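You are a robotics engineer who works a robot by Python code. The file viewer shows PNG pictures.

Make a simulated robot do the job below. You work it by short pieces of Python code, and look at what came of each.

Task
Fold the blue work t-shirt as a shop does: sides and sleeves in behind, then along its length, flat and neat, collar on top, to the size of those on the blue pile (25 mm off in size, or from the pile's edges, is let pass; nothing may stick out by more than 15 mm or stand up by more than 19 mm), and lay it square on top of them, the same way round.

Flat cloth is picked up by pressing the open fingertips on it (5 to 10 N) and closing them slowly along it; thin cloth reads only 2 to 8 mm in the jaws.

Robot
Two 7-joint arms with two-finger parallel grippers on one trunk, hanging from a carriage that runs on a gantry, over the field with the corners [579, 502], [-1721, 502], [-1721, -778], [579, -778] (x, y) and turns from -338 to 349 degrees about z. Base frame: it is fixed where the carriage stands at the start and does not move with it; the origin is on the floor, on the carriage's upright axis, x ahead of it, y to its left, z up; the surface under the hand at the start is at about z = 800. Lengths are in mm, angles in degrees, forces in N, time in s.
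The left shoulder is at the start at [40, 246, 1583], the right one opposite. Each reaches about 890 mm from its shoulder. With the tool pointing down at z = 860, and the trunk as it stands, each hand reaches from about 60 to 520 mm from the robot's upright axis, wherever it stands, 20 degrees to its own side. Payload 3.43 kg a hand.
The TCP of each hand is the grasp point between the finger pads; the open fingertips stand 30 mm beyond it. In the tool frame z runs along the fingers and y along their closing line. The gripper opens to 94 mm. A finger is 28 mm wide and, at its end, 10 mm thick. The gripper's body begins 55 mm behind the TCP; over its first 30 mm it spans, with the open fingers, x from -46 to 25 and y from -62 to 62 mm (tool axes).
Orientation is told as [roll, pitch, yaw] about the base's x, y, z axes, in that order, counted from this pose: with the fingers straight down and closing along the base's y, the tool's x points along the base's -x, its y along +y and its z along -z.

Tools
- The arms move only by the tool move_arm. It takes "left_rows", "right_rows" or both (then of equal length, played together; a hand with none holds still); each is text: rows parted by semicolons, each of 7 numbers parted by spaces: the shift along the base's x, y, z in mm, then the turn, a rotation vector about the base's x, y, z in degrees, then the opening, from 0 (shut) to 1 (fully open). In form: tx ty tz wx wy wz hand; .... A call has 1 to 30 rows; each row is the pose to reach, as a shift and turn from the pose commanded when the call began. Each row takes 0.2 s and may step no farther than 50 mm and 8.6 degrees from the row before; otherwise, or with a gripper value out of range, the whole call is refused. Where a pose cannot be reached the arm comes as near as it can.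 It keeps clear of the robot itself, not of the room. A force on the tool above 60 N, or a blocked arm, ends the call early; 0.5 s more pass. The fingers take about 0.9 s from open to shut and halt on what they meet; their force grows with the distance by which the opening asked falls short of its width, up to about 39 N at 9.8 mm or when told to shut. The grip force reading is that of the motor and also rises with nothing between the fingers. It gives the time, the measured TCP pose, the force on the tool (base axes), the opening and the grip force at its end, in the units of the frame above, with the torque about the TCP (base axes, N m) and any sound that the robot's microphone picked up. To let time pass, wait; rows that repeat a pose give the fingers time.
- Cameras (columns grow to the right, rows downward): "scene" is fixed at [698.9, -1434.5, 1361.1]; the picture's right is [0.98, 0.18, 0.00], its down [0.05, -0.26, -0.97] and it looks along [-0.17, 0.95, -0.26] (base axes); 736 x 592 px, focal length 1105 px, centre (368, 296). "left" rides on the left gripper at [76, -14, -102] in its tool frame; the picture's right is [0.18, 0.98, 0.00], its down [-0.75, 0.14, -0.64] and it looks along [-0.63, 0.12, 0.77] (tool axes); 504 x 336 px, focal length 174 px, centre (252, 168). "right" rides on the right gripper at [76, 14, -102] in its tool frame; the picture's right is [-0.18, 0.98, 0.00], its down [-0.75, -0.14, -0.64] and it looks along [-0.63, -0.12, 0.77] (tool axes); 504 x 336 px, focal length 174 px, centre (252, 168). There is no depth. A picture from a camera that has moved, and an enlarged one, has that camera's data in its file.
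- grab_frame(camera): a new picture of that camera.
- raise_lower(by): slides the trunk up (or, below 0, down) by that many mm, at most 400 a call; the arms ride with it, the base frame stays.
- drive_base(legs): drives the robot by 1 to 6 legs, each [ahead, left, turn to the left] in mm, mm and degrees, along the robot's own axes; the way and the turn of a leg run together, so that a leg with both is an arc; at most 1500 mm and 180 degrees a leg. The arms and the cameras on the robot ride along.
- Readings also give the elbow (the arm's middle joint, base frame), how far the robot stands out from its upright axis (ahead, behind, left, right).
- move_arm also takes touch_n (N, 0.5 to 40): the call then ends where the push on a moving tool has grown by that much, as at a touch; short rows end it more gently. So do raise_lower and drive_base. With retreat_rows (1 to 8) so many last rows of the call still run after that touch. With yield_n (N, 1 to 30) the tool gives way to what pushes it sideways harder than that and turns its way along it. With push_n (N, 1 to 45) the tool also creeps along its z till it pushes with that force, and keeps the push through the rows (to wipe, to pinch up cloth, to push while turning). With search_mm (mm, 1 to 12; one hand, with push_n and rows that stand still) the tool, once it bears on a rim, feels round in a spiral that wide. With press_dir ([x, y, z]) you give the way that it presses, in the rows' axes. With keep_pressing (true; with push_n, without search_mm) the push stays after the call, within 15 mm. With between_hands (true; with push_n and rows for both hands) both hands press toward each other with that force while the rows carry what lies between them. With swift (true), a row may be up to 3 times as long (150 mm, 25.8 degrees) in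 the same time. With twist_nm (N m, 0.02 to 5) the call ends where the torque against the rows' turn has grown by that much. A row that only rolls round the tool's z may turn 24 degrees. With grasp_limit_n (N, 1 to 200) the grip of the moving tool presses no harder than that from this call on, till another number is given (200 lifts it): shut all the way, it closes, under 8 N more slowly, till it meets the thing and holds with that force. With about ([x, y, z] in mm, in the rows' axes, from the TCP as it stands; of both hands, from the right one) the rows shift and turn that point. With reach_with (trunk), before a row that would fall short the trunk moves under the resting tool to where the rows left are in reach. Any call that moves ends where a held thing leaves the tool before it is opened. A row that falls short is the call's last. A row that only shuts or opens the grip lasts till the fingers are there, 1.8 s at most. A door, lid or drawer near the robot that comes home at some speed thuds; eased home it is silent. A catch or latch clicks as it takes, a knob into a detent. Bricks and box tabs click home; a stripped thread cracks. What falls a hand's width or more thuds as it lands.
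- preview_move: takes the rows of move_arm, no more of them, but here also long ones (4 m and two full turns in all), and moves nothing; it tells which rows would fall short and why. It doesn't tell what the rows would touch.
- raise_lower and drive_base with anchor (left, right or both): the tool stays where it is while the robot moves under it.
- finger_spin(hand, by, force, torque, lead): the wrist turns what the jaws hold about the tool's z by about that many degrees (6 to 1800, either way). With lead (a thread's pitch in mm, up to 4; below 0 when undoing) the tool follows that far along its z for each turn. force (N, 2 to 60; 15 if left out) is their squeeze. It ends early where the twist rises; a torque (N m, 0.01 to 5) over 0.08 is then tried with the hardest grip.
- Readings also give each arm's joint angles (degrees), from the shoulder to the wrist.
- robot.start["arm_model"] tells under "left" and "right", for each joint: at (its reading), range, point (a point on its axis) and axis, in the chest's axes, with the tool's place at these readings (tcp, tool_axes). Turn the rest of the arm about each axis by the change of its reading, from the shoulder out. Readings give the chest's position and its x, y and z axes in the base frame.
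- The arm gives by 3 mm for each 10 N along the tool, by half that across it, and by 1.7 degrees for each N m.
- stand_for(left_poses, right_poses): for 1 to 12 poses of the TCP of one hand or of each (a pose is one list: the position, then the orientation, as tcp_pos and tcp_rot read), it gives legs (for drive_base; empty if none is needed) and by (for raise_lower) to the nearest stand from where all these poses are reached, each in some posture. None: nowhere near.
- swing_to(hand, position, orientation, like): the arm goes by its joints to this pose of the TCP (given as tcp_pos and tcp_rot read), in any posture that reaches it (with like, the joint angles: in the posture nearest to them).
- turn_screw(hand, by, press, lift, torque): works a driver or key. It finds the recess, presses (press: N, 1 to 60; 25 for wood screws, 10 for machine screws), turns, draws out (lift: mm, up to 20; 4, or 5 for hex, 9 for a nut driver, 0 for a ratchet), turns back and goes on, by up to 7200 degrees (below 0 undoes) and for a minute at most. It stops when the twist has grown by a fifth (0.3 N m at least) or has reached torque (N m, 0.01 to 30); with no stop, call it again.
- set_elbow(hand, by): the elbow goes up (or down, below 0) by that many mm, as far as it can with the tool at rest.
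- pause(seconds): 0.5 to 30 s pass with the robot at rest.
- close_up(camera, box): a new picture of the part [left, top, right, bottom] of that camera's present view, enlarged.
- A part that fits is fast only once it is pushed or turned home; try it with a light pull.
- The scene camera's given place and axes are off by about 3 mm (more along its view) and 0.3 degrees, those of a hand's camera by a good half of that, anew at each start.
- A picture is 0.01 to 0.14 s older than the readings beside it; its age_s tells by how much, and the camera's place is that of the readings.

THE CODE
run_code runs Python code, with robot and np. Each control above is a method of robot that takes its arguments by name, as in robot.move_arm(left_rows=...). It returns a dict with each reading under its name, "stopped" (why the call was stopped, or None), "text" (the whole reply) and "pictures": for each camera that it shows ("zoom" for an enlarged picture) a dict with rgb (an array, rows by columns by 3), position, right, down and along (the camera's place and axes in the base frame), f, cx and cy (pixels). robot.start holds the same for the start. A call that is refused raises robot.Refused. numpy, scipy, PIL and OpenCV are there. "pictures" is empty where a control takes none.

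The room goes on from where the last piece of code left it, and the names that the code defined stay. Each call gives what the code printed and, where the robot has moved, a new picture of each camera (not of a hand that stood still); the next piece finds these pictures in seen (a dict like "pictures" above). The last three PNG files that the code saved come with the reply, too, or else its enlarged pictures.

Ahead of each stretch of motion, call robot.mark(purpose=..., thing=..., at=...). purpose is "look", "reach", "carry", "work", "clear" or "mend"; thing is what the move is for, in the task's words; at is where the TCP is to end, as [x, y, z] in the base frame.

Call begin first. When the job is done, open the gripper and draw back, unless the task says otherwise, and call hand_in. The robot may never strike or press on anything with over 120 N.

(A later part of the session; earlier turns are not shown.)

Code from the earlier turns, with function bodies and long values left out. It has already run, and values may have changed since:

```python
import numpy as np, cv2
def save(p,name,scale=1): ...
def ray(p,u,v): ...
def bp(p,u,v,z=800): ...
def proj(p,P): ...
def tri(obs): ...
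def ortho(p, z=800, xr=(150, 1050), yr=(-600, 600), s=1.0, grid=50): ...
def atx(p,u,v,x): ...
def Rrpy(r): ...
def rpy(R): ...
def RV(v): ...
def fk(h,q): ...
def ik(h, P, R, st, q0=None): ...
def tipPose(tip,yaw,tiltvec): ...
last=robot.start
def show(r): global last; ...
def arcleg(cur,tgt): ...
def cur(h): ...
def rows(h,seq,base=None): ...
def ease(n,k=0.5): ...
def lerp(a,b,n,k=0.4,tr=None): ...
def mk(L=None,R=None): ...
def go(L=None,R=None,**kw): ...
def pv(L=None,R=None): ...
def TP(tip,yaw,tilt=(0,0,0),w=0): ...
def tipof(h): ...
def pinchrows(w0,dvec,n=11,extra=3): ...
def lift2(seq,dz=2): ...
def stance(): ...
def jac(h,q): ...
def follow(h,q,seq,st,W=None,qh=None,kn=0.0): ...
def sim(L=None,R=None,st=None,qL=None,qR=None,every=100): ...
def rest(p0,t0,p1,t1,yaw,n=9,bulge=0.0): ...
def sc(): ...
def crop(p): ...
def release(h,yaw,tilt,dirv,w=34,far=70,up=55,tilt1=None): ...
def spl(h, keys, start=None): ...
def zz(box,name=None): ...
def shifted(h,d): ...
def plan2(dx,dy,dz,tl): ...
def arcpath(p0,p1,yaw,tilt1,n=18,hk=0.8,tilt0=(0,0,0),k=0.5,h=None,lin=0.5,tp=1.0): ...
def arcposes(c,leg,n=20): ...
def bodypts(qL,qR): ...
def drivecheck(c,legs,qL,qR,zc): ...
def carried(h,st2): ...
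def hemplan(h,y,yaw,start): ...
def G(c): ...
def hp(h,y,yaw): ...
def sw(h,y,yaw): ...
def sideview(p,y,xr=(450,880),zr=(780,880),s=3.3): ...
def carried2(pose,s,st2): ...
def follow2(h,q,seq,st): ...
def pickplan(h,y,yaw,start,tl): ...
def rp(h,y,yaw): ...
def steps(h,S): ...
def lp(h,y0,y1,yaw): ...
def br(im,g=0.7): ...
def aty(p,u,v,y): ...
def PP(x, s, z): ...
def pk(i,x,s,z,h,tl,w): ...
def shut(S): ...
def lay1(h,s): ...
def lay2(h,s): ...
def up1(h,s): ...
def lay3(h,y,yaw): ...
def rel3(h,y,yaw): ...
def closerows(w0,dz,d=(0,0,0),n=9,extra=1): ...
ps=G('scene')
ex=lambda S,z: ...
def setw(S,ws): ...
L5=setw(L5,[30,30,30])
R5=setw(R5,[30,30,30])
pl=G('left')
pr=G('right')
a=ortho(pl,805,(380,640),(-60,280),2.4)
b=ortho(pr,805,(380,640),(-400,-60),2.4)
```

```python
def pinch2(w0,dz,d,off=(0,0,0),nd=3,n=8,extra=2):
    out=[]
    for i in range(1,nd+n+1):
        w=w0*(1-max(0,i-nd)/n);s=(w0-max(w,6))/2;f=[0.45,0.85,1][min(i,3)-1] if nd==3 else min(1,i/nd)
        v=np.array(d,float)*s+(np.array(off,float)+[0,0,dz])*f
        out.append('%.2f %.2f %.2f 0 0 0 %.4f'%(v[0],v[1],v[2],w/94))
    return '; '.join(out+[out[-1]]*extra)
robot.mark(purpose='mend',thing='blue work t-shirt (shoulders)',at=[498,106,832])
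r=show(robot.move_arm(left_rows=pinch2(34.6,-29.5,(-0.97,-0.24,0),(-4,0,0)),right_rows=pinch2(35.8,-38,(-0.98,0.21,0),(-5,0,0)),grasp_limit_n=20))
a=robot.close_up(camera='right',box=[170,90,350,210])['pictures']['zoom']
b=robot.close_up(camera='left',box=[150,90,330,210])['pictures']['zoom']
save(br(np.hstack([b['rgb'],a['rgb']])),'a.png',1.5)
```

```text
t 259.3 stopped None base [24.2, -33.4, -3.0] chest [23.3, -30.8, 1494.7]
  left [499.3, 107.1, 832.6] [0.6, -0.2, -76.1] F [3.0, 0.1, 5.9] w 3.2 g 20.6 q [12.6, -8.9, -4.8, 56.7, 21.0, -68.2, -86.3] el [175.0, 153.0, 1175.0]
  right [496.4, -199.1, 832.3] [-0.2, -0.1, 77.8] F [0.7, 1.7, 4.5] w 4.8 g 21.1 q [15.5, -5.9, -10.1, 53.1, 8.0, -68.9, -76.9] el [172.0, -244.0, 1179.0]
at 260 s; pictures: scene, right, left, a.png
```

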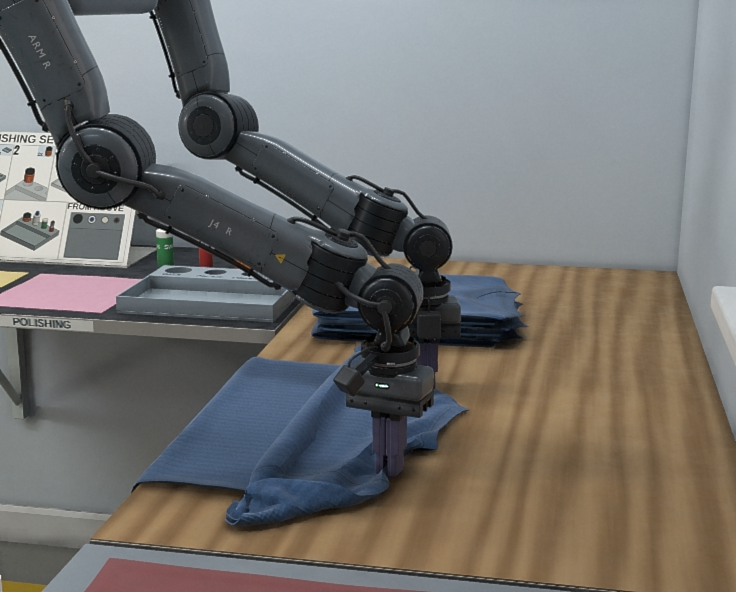

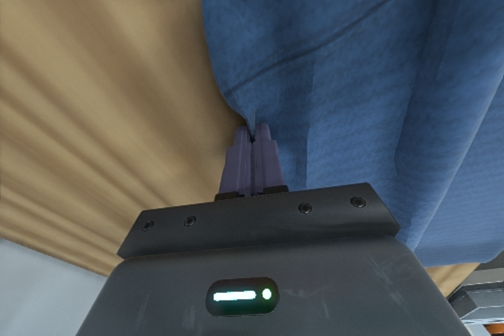

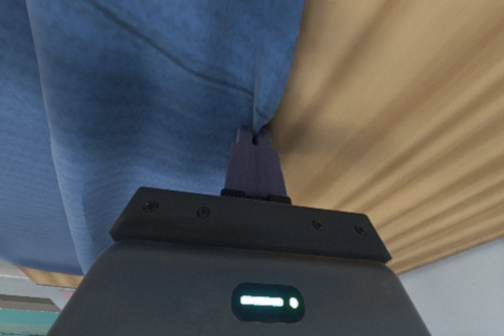

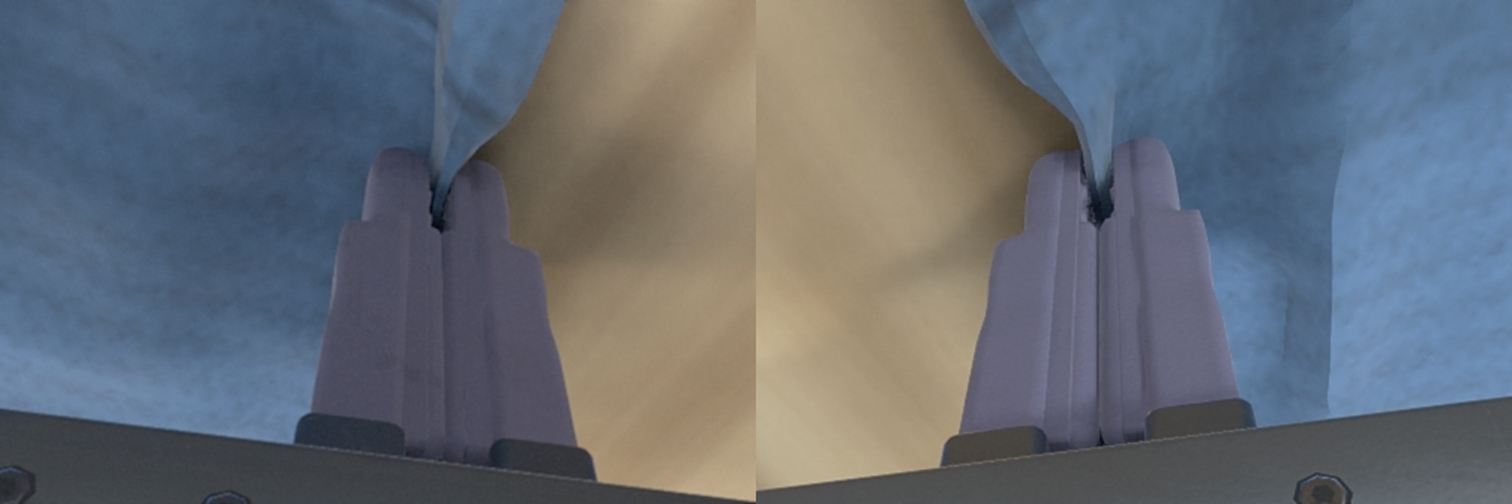

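```python
robot.mark(purpose='mend',thing='blue work t-shirt (draw it straight)',at=[810,110,845])
L6=shut(spl('left',[(3,(510,111,815),-80,(0,0,0),0)]));R6=shut(spl('right',[(3,(507,-204,815),80,(0,0,0),0)]))
go(L6,R6)
c=last['robot x, y, heading'];leg=arcleg(c,[c[0]+300,c[1],c[2]]);print(leg)
show(robot.drive_base(legs=[leg]))
ps=G('scene');save(br(zz([100,280,736,592])['rgb']),'c.png',2)
pl=G('left');pr=G('right')
a=ortho(pl,805,(450,950),(-60,400),1.8);b=ortho(pr,805,(450,950),(-480,-40),1.8)
save(br(np.hstack([a,b])),'o.png')
```

```text
t 260.6 stopped None base [24.2, -33.4, -3.0] chest [22.7, -30.9, 1494.6]
  left [507.7, 111.3, 842.9] [-0.5, 0.2, -80.0] F [-0.2, 1.3, 1.4] w 3.2 g 20.5 q [14.0, -7.8, -5.5, 56.9, 19.4, -71.2, -88.2] el [184.0, 159.0, 1177.0]
  right [505.0, -205.0, 843.0] [0.0, 0.3, 80.1] F [-0.4, 1.9, 1.1] w 4.8 g 21.3 q [16.6, -5.2, -10.3, 53.7, 6.8, -70.9, -78.0] el [178.0, -249.0, 1181.0]
[299.58886042637215, 15.70078687288315, 0.0]
t 263.1 stopped None base [326.8, -29.9, -3.5] chest [328.3, -32.1, 1494.7]
  left [814.9, 106.0, 842.8] [-0.4, 0.2, -80.5] F [-0.5, 1.3, 0.6] w 3.2 g 20.7 q [14.1, -7.8, -5.6, 56.7, 19.4, -71.0, -88.2] el [491.0, 156.0, 1177.0]
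  right [809.0, -210.1, 842.9] [0.1, 0.3, 79.6] F [-0.1, -0.1, 0.0] w 4.8 g 21.5 q [16.6, -5.2, -10.3, 53.6, 6.8, -71.0, -78.0] el [481.0, -251.0, 1180.9]
at 264 s; pictures: scene, right, left, c.png, o.png
```

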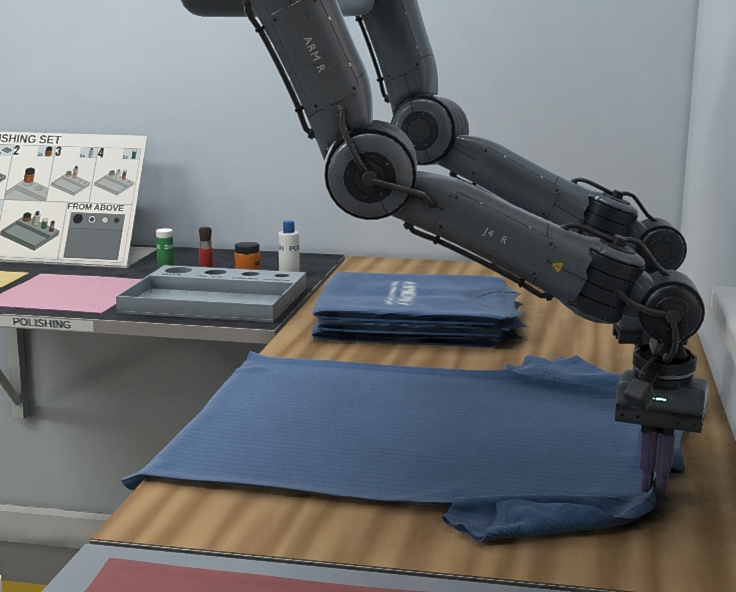

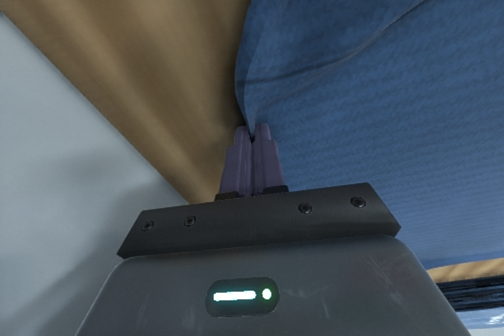

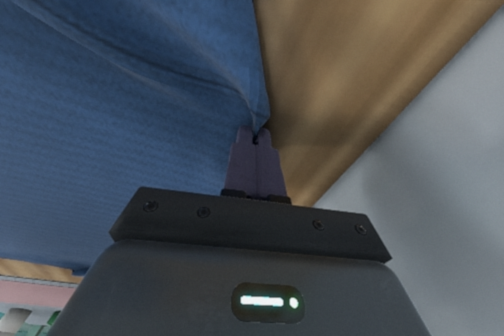

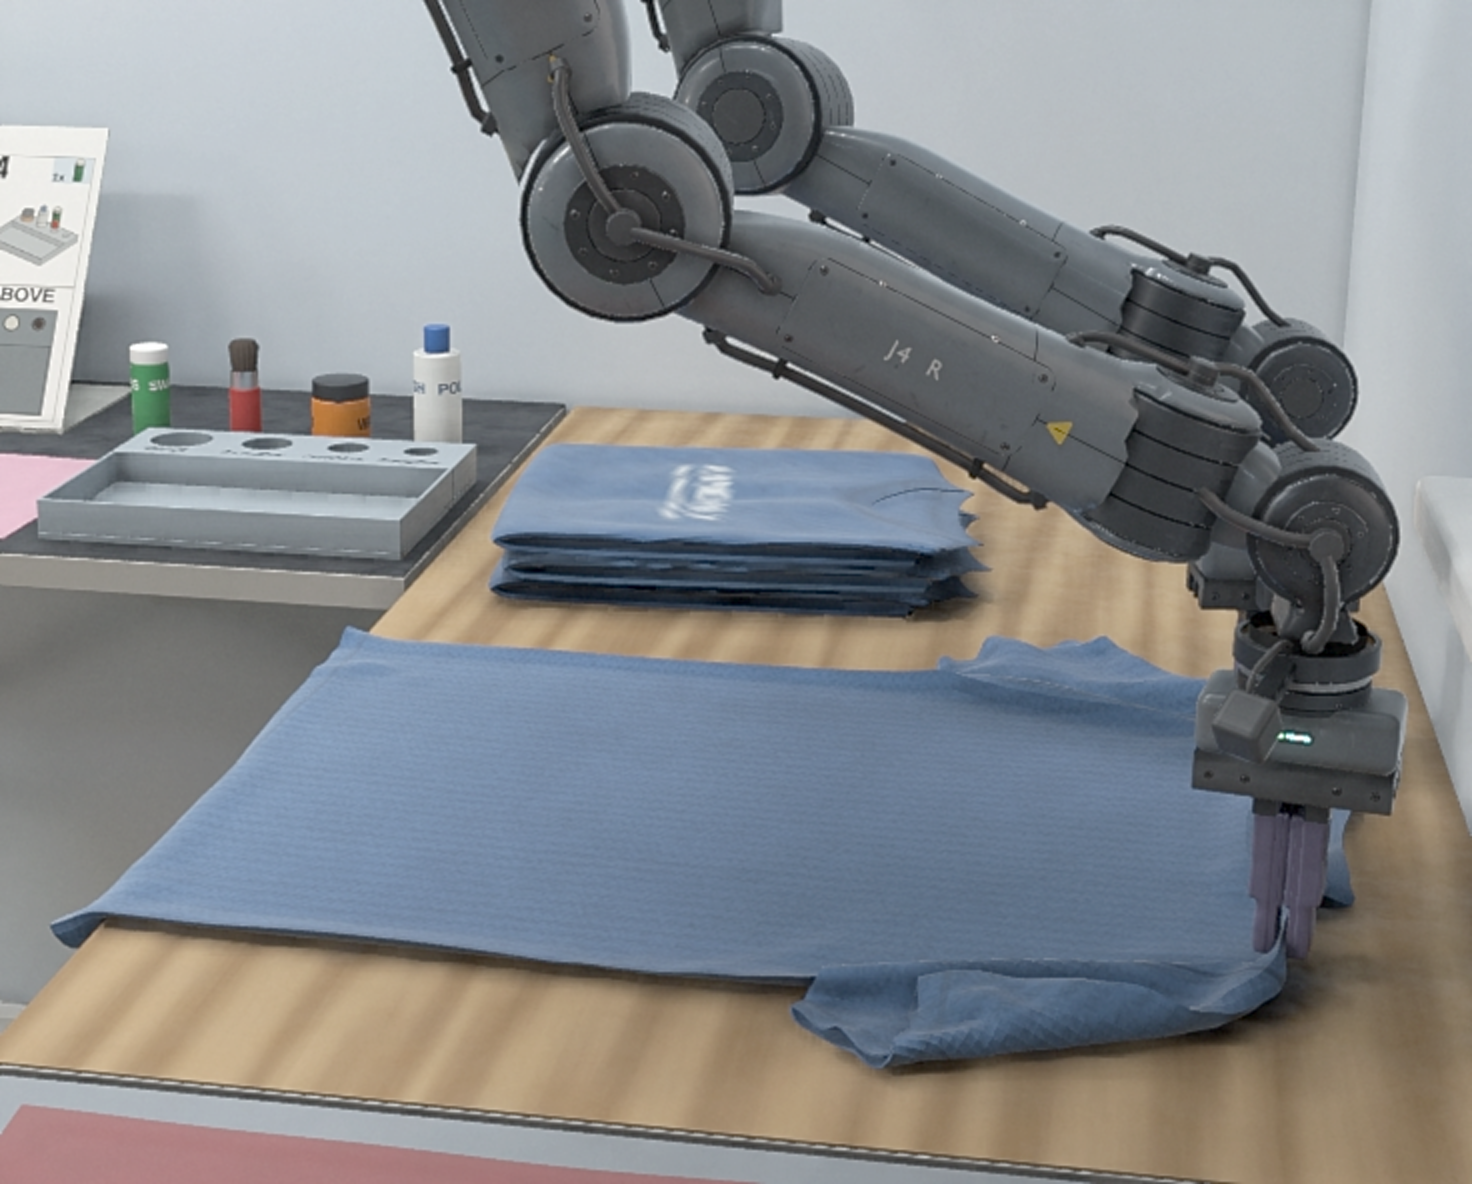

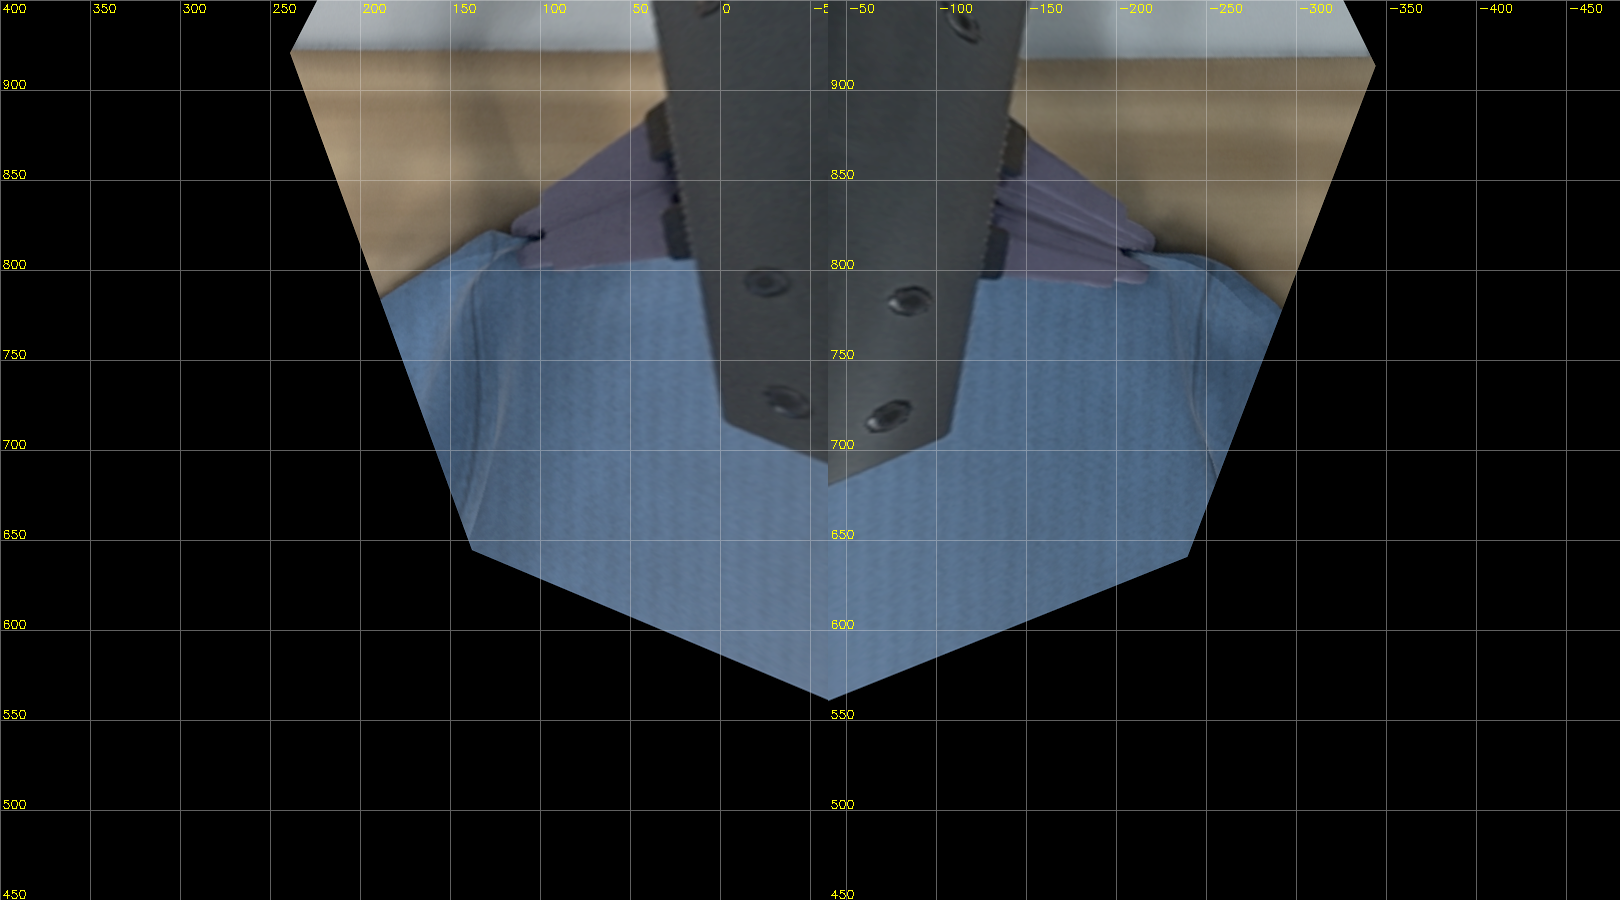

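```python
z1=zz([110,440,230,530]);z2=zz([200,330,320,420]);z3=zz([620,400,736,500])
save(br(np.hstack([z1['rgb'],z2['rgb']])),'a.png',1.1);save(br(z3['rgb']),'b.png',1)
print('R hem corner',[bp(ps,122,480,z).round() for z in (800,790,780)])
print('L hem corner',[bp(ps,249,352,z).round() for z in (810,800,790)])
print('tip',bp(ps,685,471,803).round())
```

```text
R hem corner [array([ 184., -277.,  800.]), array([ 175., -257.,  790.]), array([ 166., -236.,  780.])]
L hem corner [array([203., 204., 810.]), array([194., 234., 800.]), array([185., 264., 790.])]
tip [ 855. -134.  803.]
at 264 s; pictures: a.png, b.png
```

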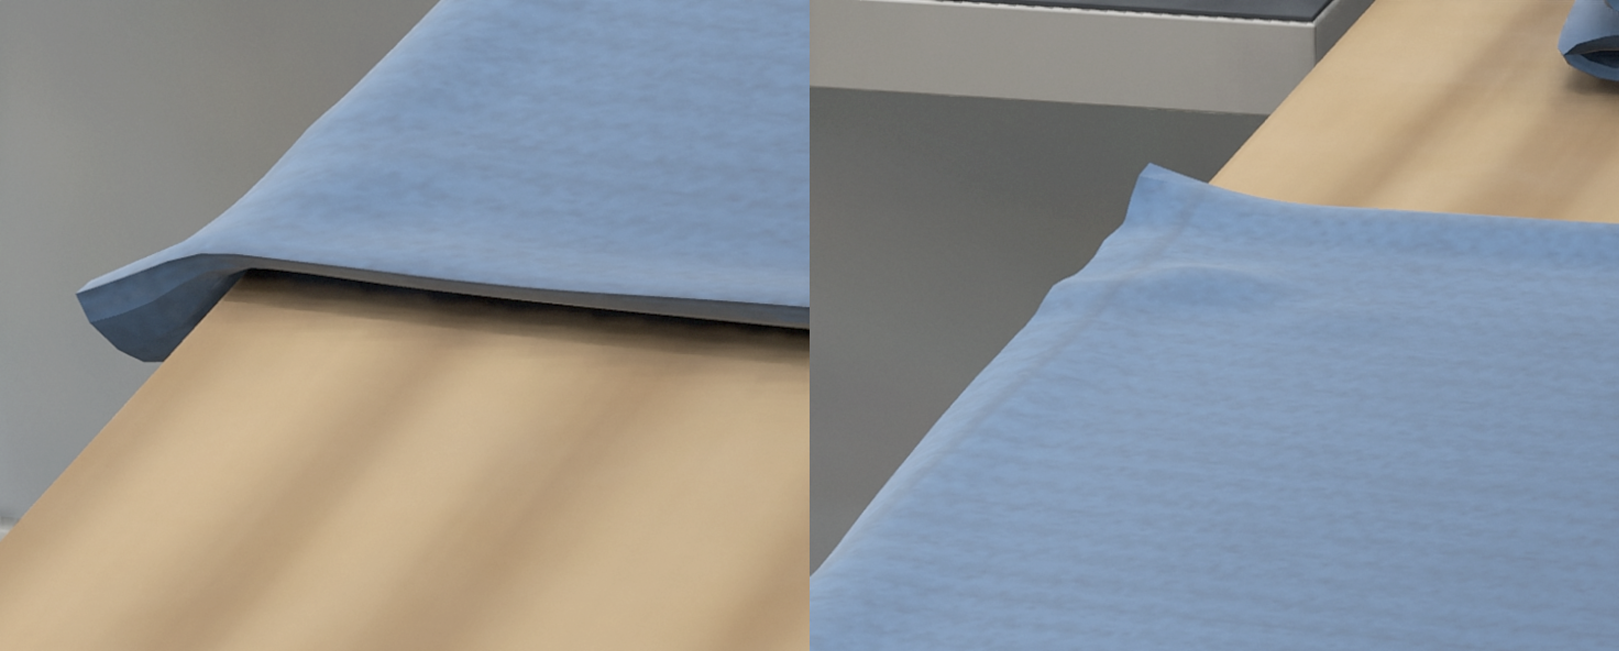

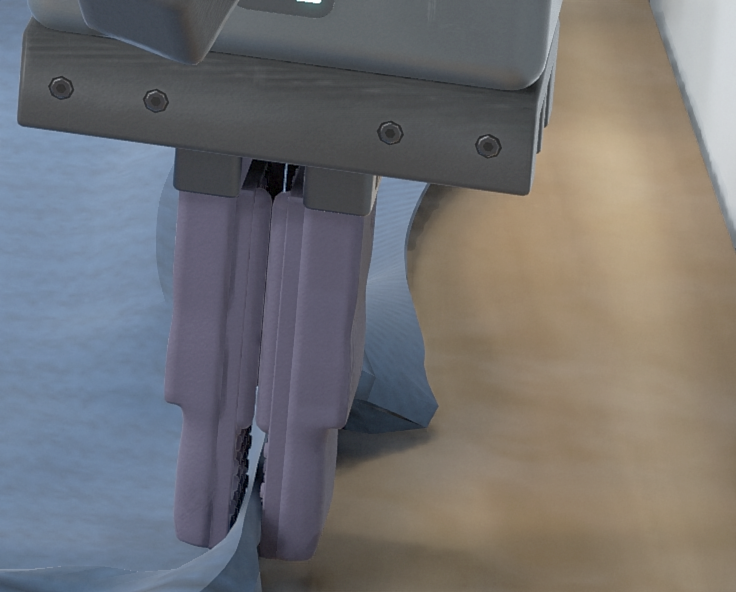

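```python
L7=shut(spl('left',[(4,(836,106,810),-80,(0,-7,0),0)]));R7=shut(spl('right',[(4,(838,-211,810),80,(0,-8,0),0)]))
sL,sR=L7[-1],R7[-1]
L8=spl('left',[(3,(836,106,811),-80,(0,-7,0),30),(5,(835,106,822),-80,(0,-7,0),30),(9,(800,150,895),-98,(0,-4,0),24),(16,(700,225,925),-145,(0,0,0),20)],start=sL)
R8=spl('right',[(3,(838,-211,811),80,(0,-8,0),30),(5,(835,-211,822),80,(0,-8,0),30),(9,(785,-250,890),62,(0,-5,0),24),(16,(665,-290,915),30,(0,0,0),20)],start=sR)
L8=L7+setw(L8,[30,30,30]);R8=R7+setw(R8,[30,30,30])
print(steps('left',L8),steps('right',R8));t=pv(L8,R8);sim(L8,R8)
if 'every row' in t:
    robot.mark(purpose='mend',thing='blue work t-shirt (draw it straight, then its sleeves)',at=[700,225,955])
    go(L8,R8)
    pl=G('left');pr=G('right')
    a=ortho(pl,805,(500,940),(-60,380),1.8);b=ortho(pr,805,(500,940),(-460,-40),1.8)
    save(br(np.hstack([a,b])),'o.png');save(br(zz([400,320,736,560])['rgb']),'c.png',2)
```

```text
(np.float64(28.5), np.float64(6.7)) (np.float64(28.6), np.float64(4.6))
every row is in reach
left end q [ -12.   -3.    9.  106.  -13.  -93. -139.] margin [ 54.  15. 138.  38.  65.  22.  33.] max x elbow/J5/J6 [490. 741. 815.] elbow end [ 340.  203. 1157.] min elbow z 1155.0
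right end q [-12.   3. -10. 104.  33. -92. -56.] margin [ 54.  18. 136.  40.  51.  23.  94.] max x elbow/J5/J6 [482. 735. 809.] elbow end [ 313. -291. 1157.] min elbow z 1155.0
t 269.4 stopped None base [327.3, -29.9, -3.5] chest [328.6, -32.0, 1494.7]
  left [700.1, 225.0, 954.8] [-0.2, 0.0, -145.0] F [-1.4, -0.4, 1.1] w 21.2 g 0.0 q [-12.1, -3.0, 10.2, 105.4, -17.0, -93.2, -135.3] el [342.0, 202.0, 1157.0]
  right [664.3, -290.1, 943.7] [-0.1, 0.2, 29.9] F [-0.3, -1.7, 0.7] w 20.6 g 0.0 q [-12.4, 3.0, -9.4, 103.9, 29.6, -91.4, -53.0] el [311.0, -290.0, 1157.0]
at 269 s; pictures: scene, right, left, o.png, c.png
```

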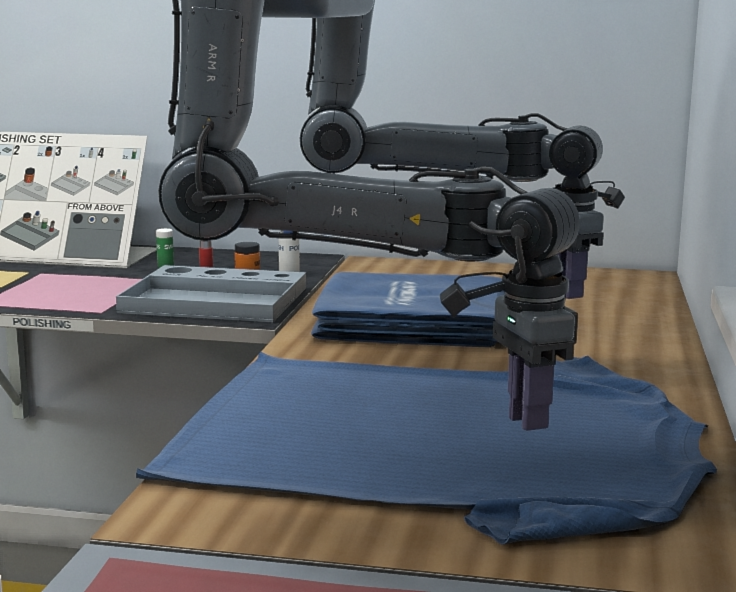

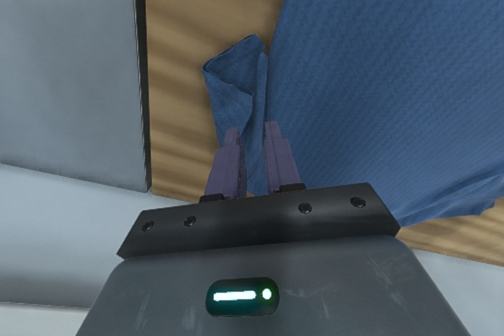

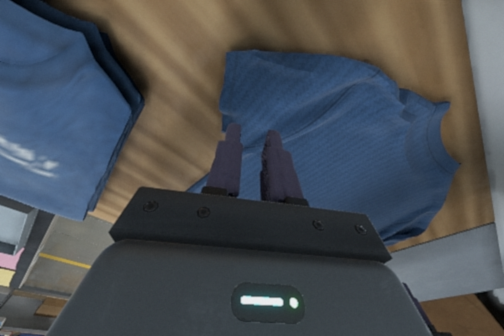

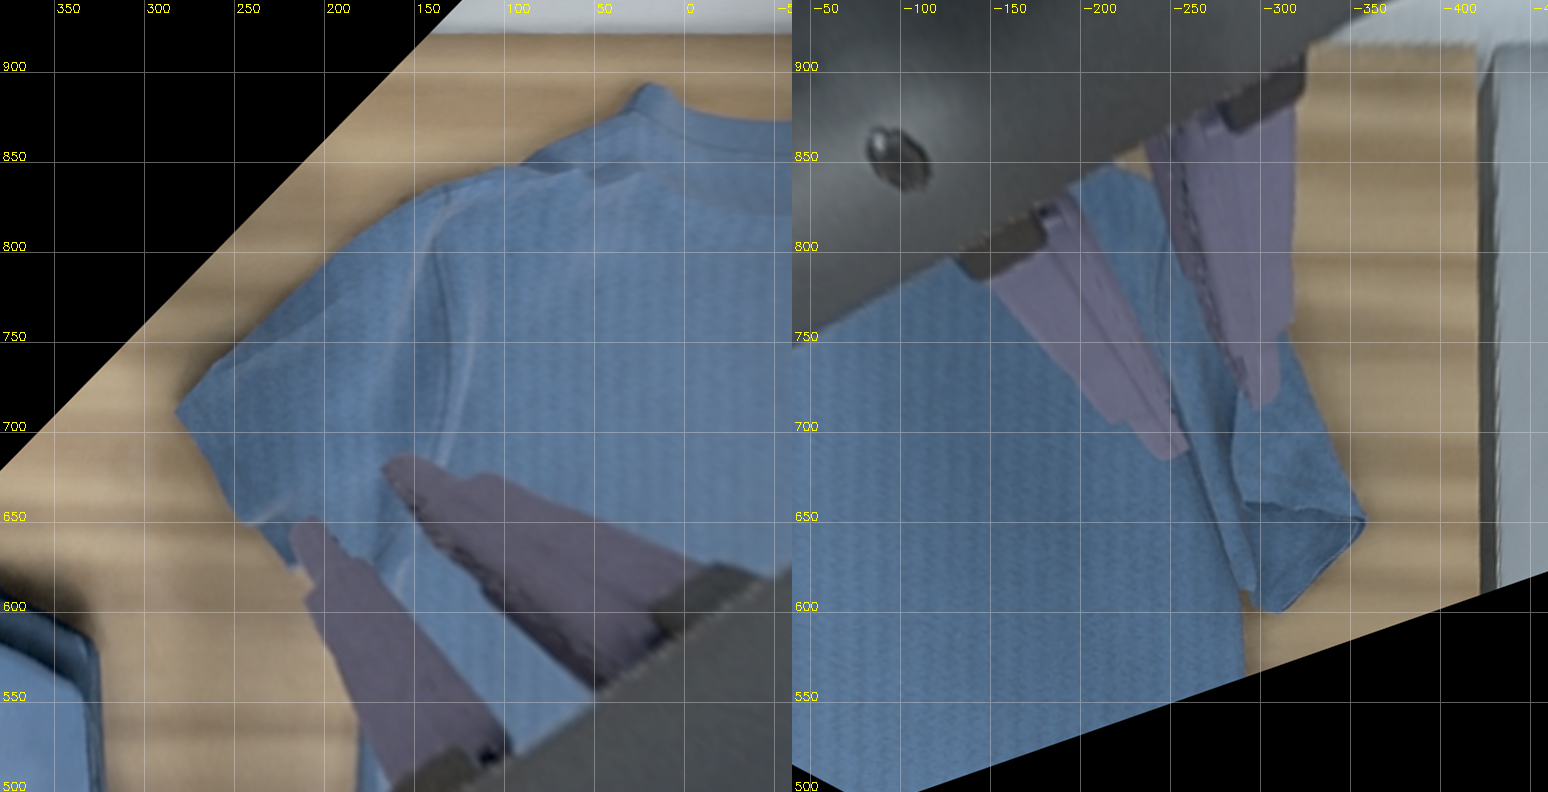

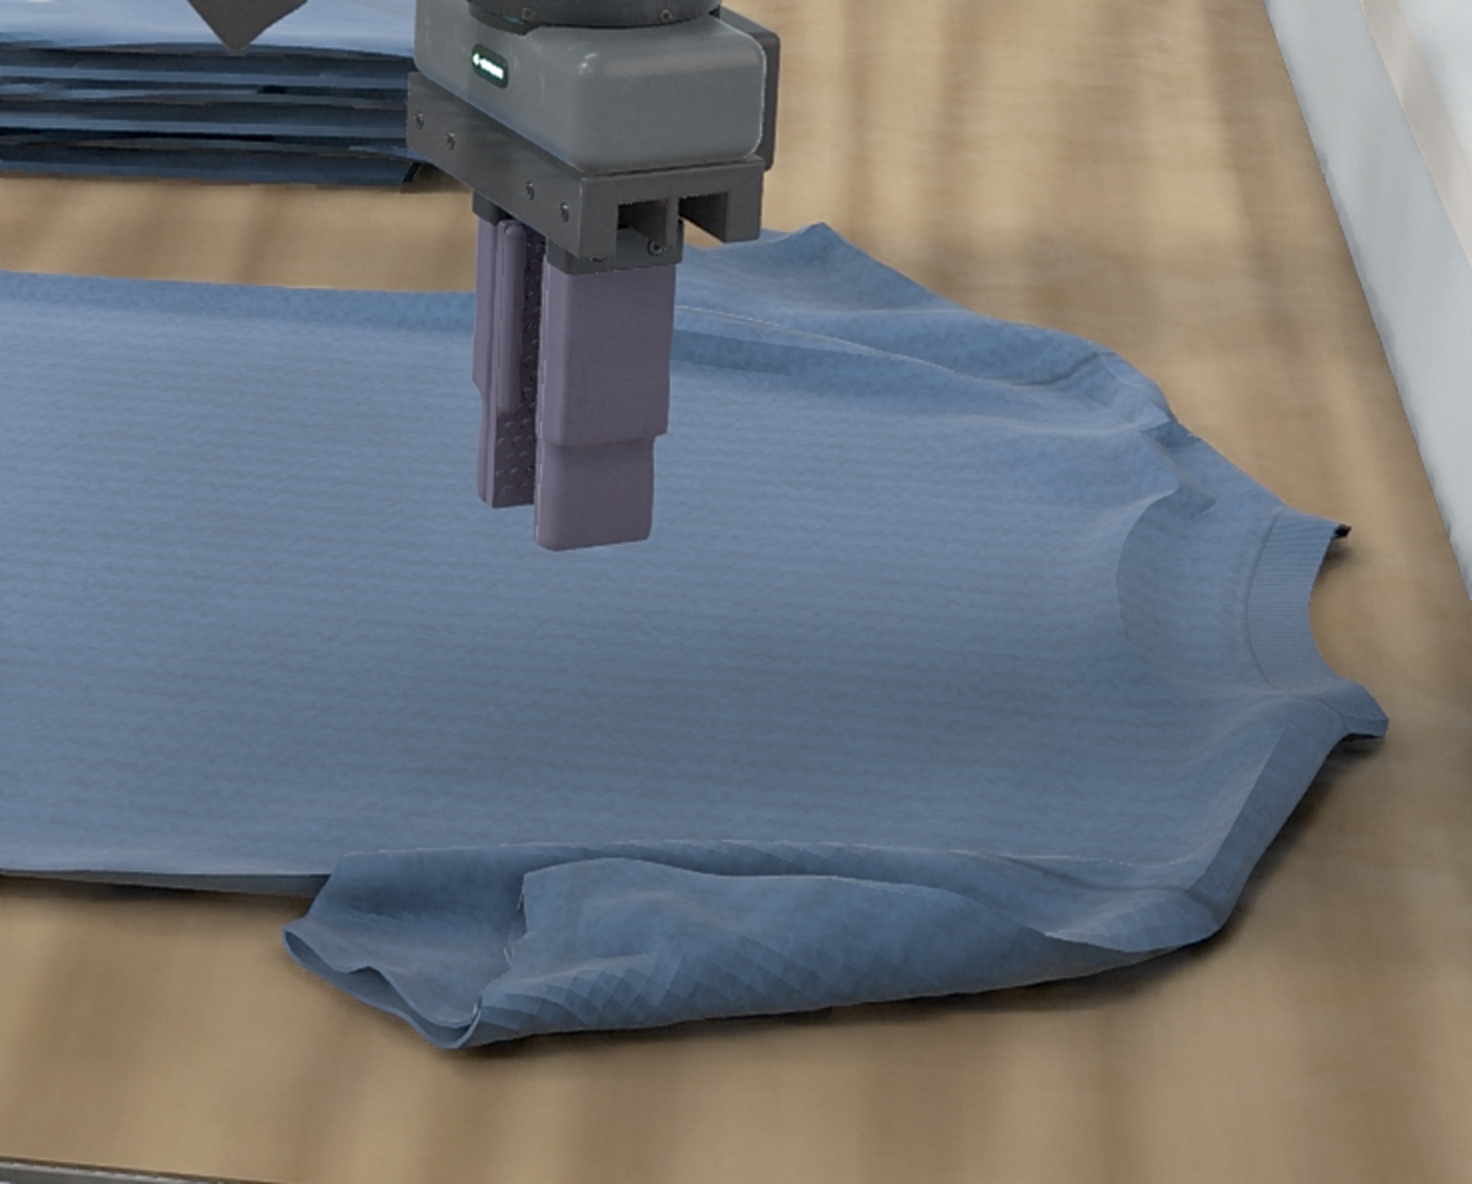

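```python
ps=G('scene')
z1=zz([615,385,736,530]);z2=robot.close_up(camera='left',box=[340,60,480,250])['pictures']['zoom'];z3=robot.close_up(camera='right',box=[170,20,310,140])['pictures']['zoom']
save(br(z1['rgb']),'a.png',1.7);save(br(z2['rgb']),'b.png',2);save(br(z3['rgb']),'c.png',2)
for nm,(u,v) in dict(Rhem=(137,474),Lhem=(262,353),Ltip=(708,426),Rtip=(716,471),Rside=(300,496),Rarm=(470,506),Lside=(400,364)).items(): print(nm,bp(ps,u,v,804).round())
```

```text
Rhem [ 199. -266.  804.]
Lhem [220. 221. 804.]
Ltip [899.  21. 804.]
Rtip [ 892. -130.  804.]
Rside [ 409. -290.  804.]
Rarm [ 605. -280.  804.]
Lside [449. 206. 804.]
at 269 s; pictures: a.png, b.png, c.png
```

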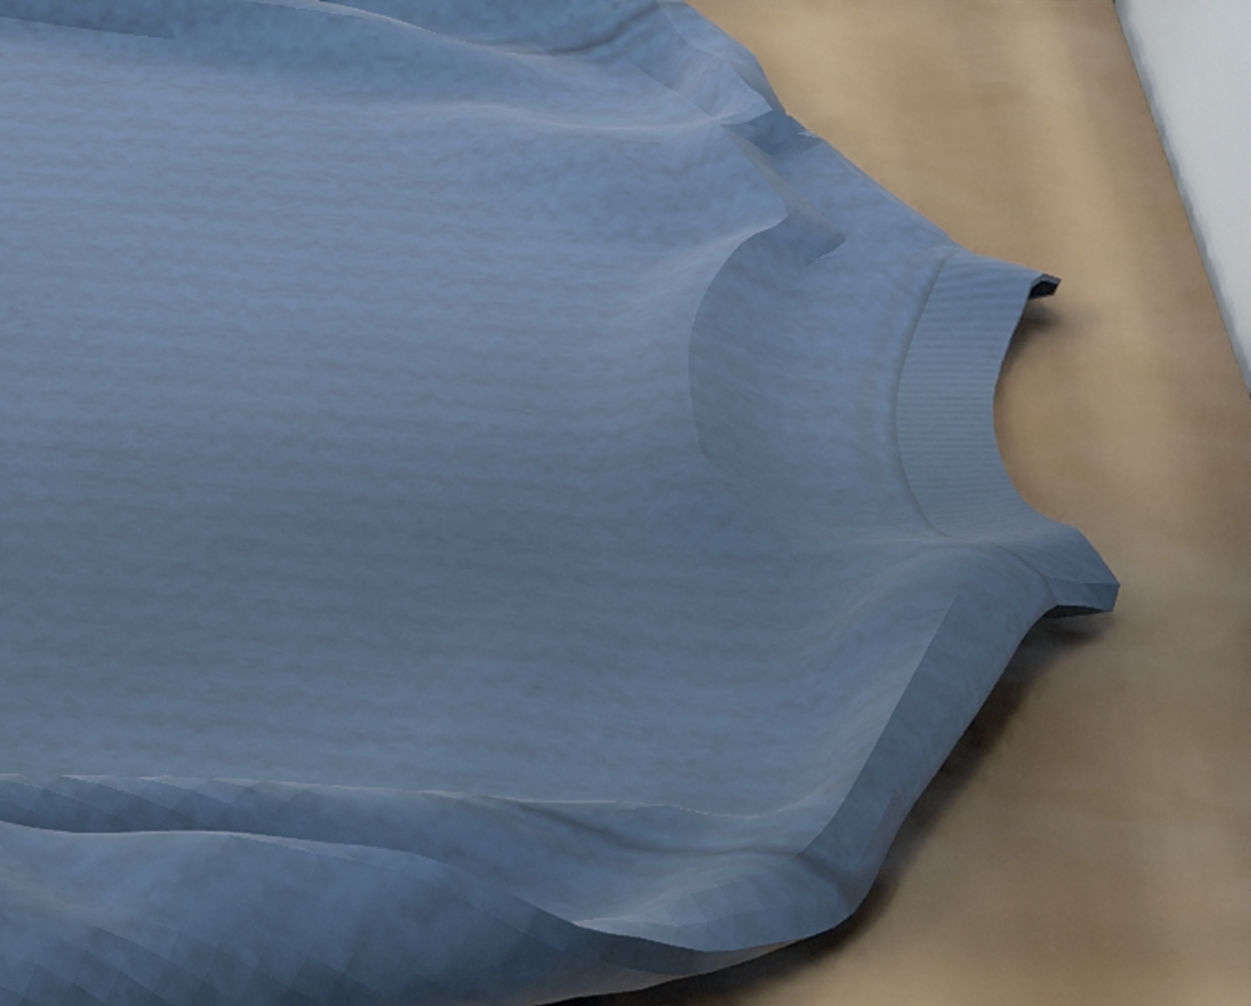

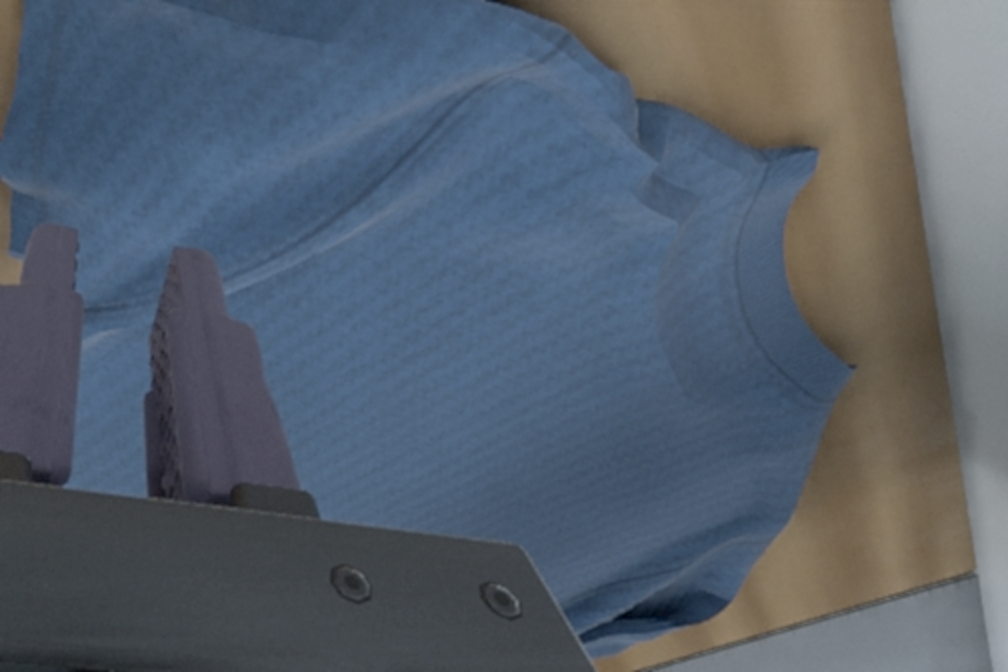

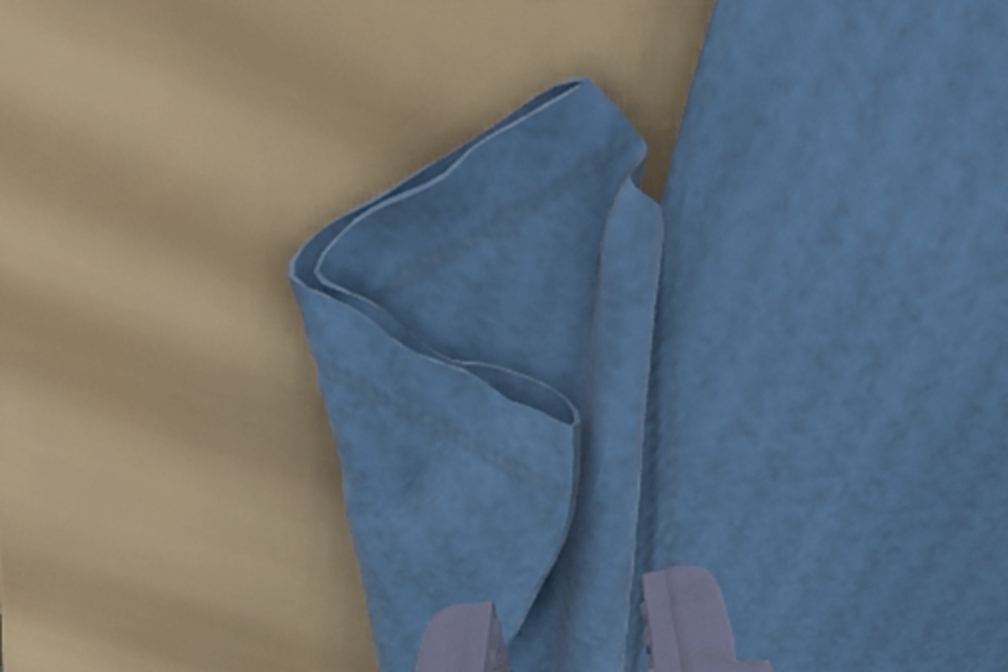

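```python
def lead(d,a): # rotation vector that puts the fingertips ahead in direction d by a degrees
    d=np.array(d,float);d/=np.linalg.norm(d);return (a*d[1],-a*d[0],0)
d=(0.5,-0.86);tl=lead(d,9)
print(TP((0,0,0),30,tl)[1][:,2])
R9=spl('right',[(5,(668,-268,835),30,tl,0),(7,(673,-277,812),30,tl,0),(10,(692,-310,808),30,tl,0),(16,(748,-410,806.5),30,tl,0),(18,(758,-428,814),30,tl,0),(22,(735,-400,900),45,(0,0,0),0)])
R9=setw(R9,[8,0,0,0,0])
print(steps('right',R9));t=pv(None,R9);sim(None,R9)
if 'every row' in t:
    robot.mark(purpose='mend',thing='blue work t-shirt (right sleeve)',at=[735,-400,930])
    go(None,R9)
    pr=G('right');b=ortho(pr,805,(500,940),(-480,-140),2)
    save(br(b),'o.png');save(br(zz([400,380,736,592])['rgb']),'c.png',2)
```

```text
[ 0.07862716 -0.13523872 -0.98768834]
(np.float64(35.3), np.float64(4.4))
every row is in reach
right end q [  1.   0.  14.  88.  -0. -89. -62.] margin [ 53.  23. 128.  43.  51.  26. 110.] max x elbow/J5/J6 [416. 673. 743.] elbow end [ 391. -292. 1157.] min elbow z 1155.0
t 274.4 stopped None base [327.3, -30.0, -3.5] chest [328.7, -32.1, 1494.5]
  left [700.4, 224.9, 954.9] [-0.2, 0.0, -145.0] F [0.1, -0.3, 1.3] w 21.2 g 0.1 q [-12.1, -3.0, 10.3, 105.4, -17.0, -93.2, -135.3] el [342.0, 202.0, 1157.0]
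  right [735.0, -400.2, 930.6] [0.0, -0.2, 45.4] F [0.2, -0.3, 1.7] w 0.0 g 14.7 q [1.1, 0.1, 14.4, 88.1, -0.2, -89.2, -63.0] el [391.0, -291.0, 1156.0]
at 274 s; pictures: scene, right, o.png, c.png
```

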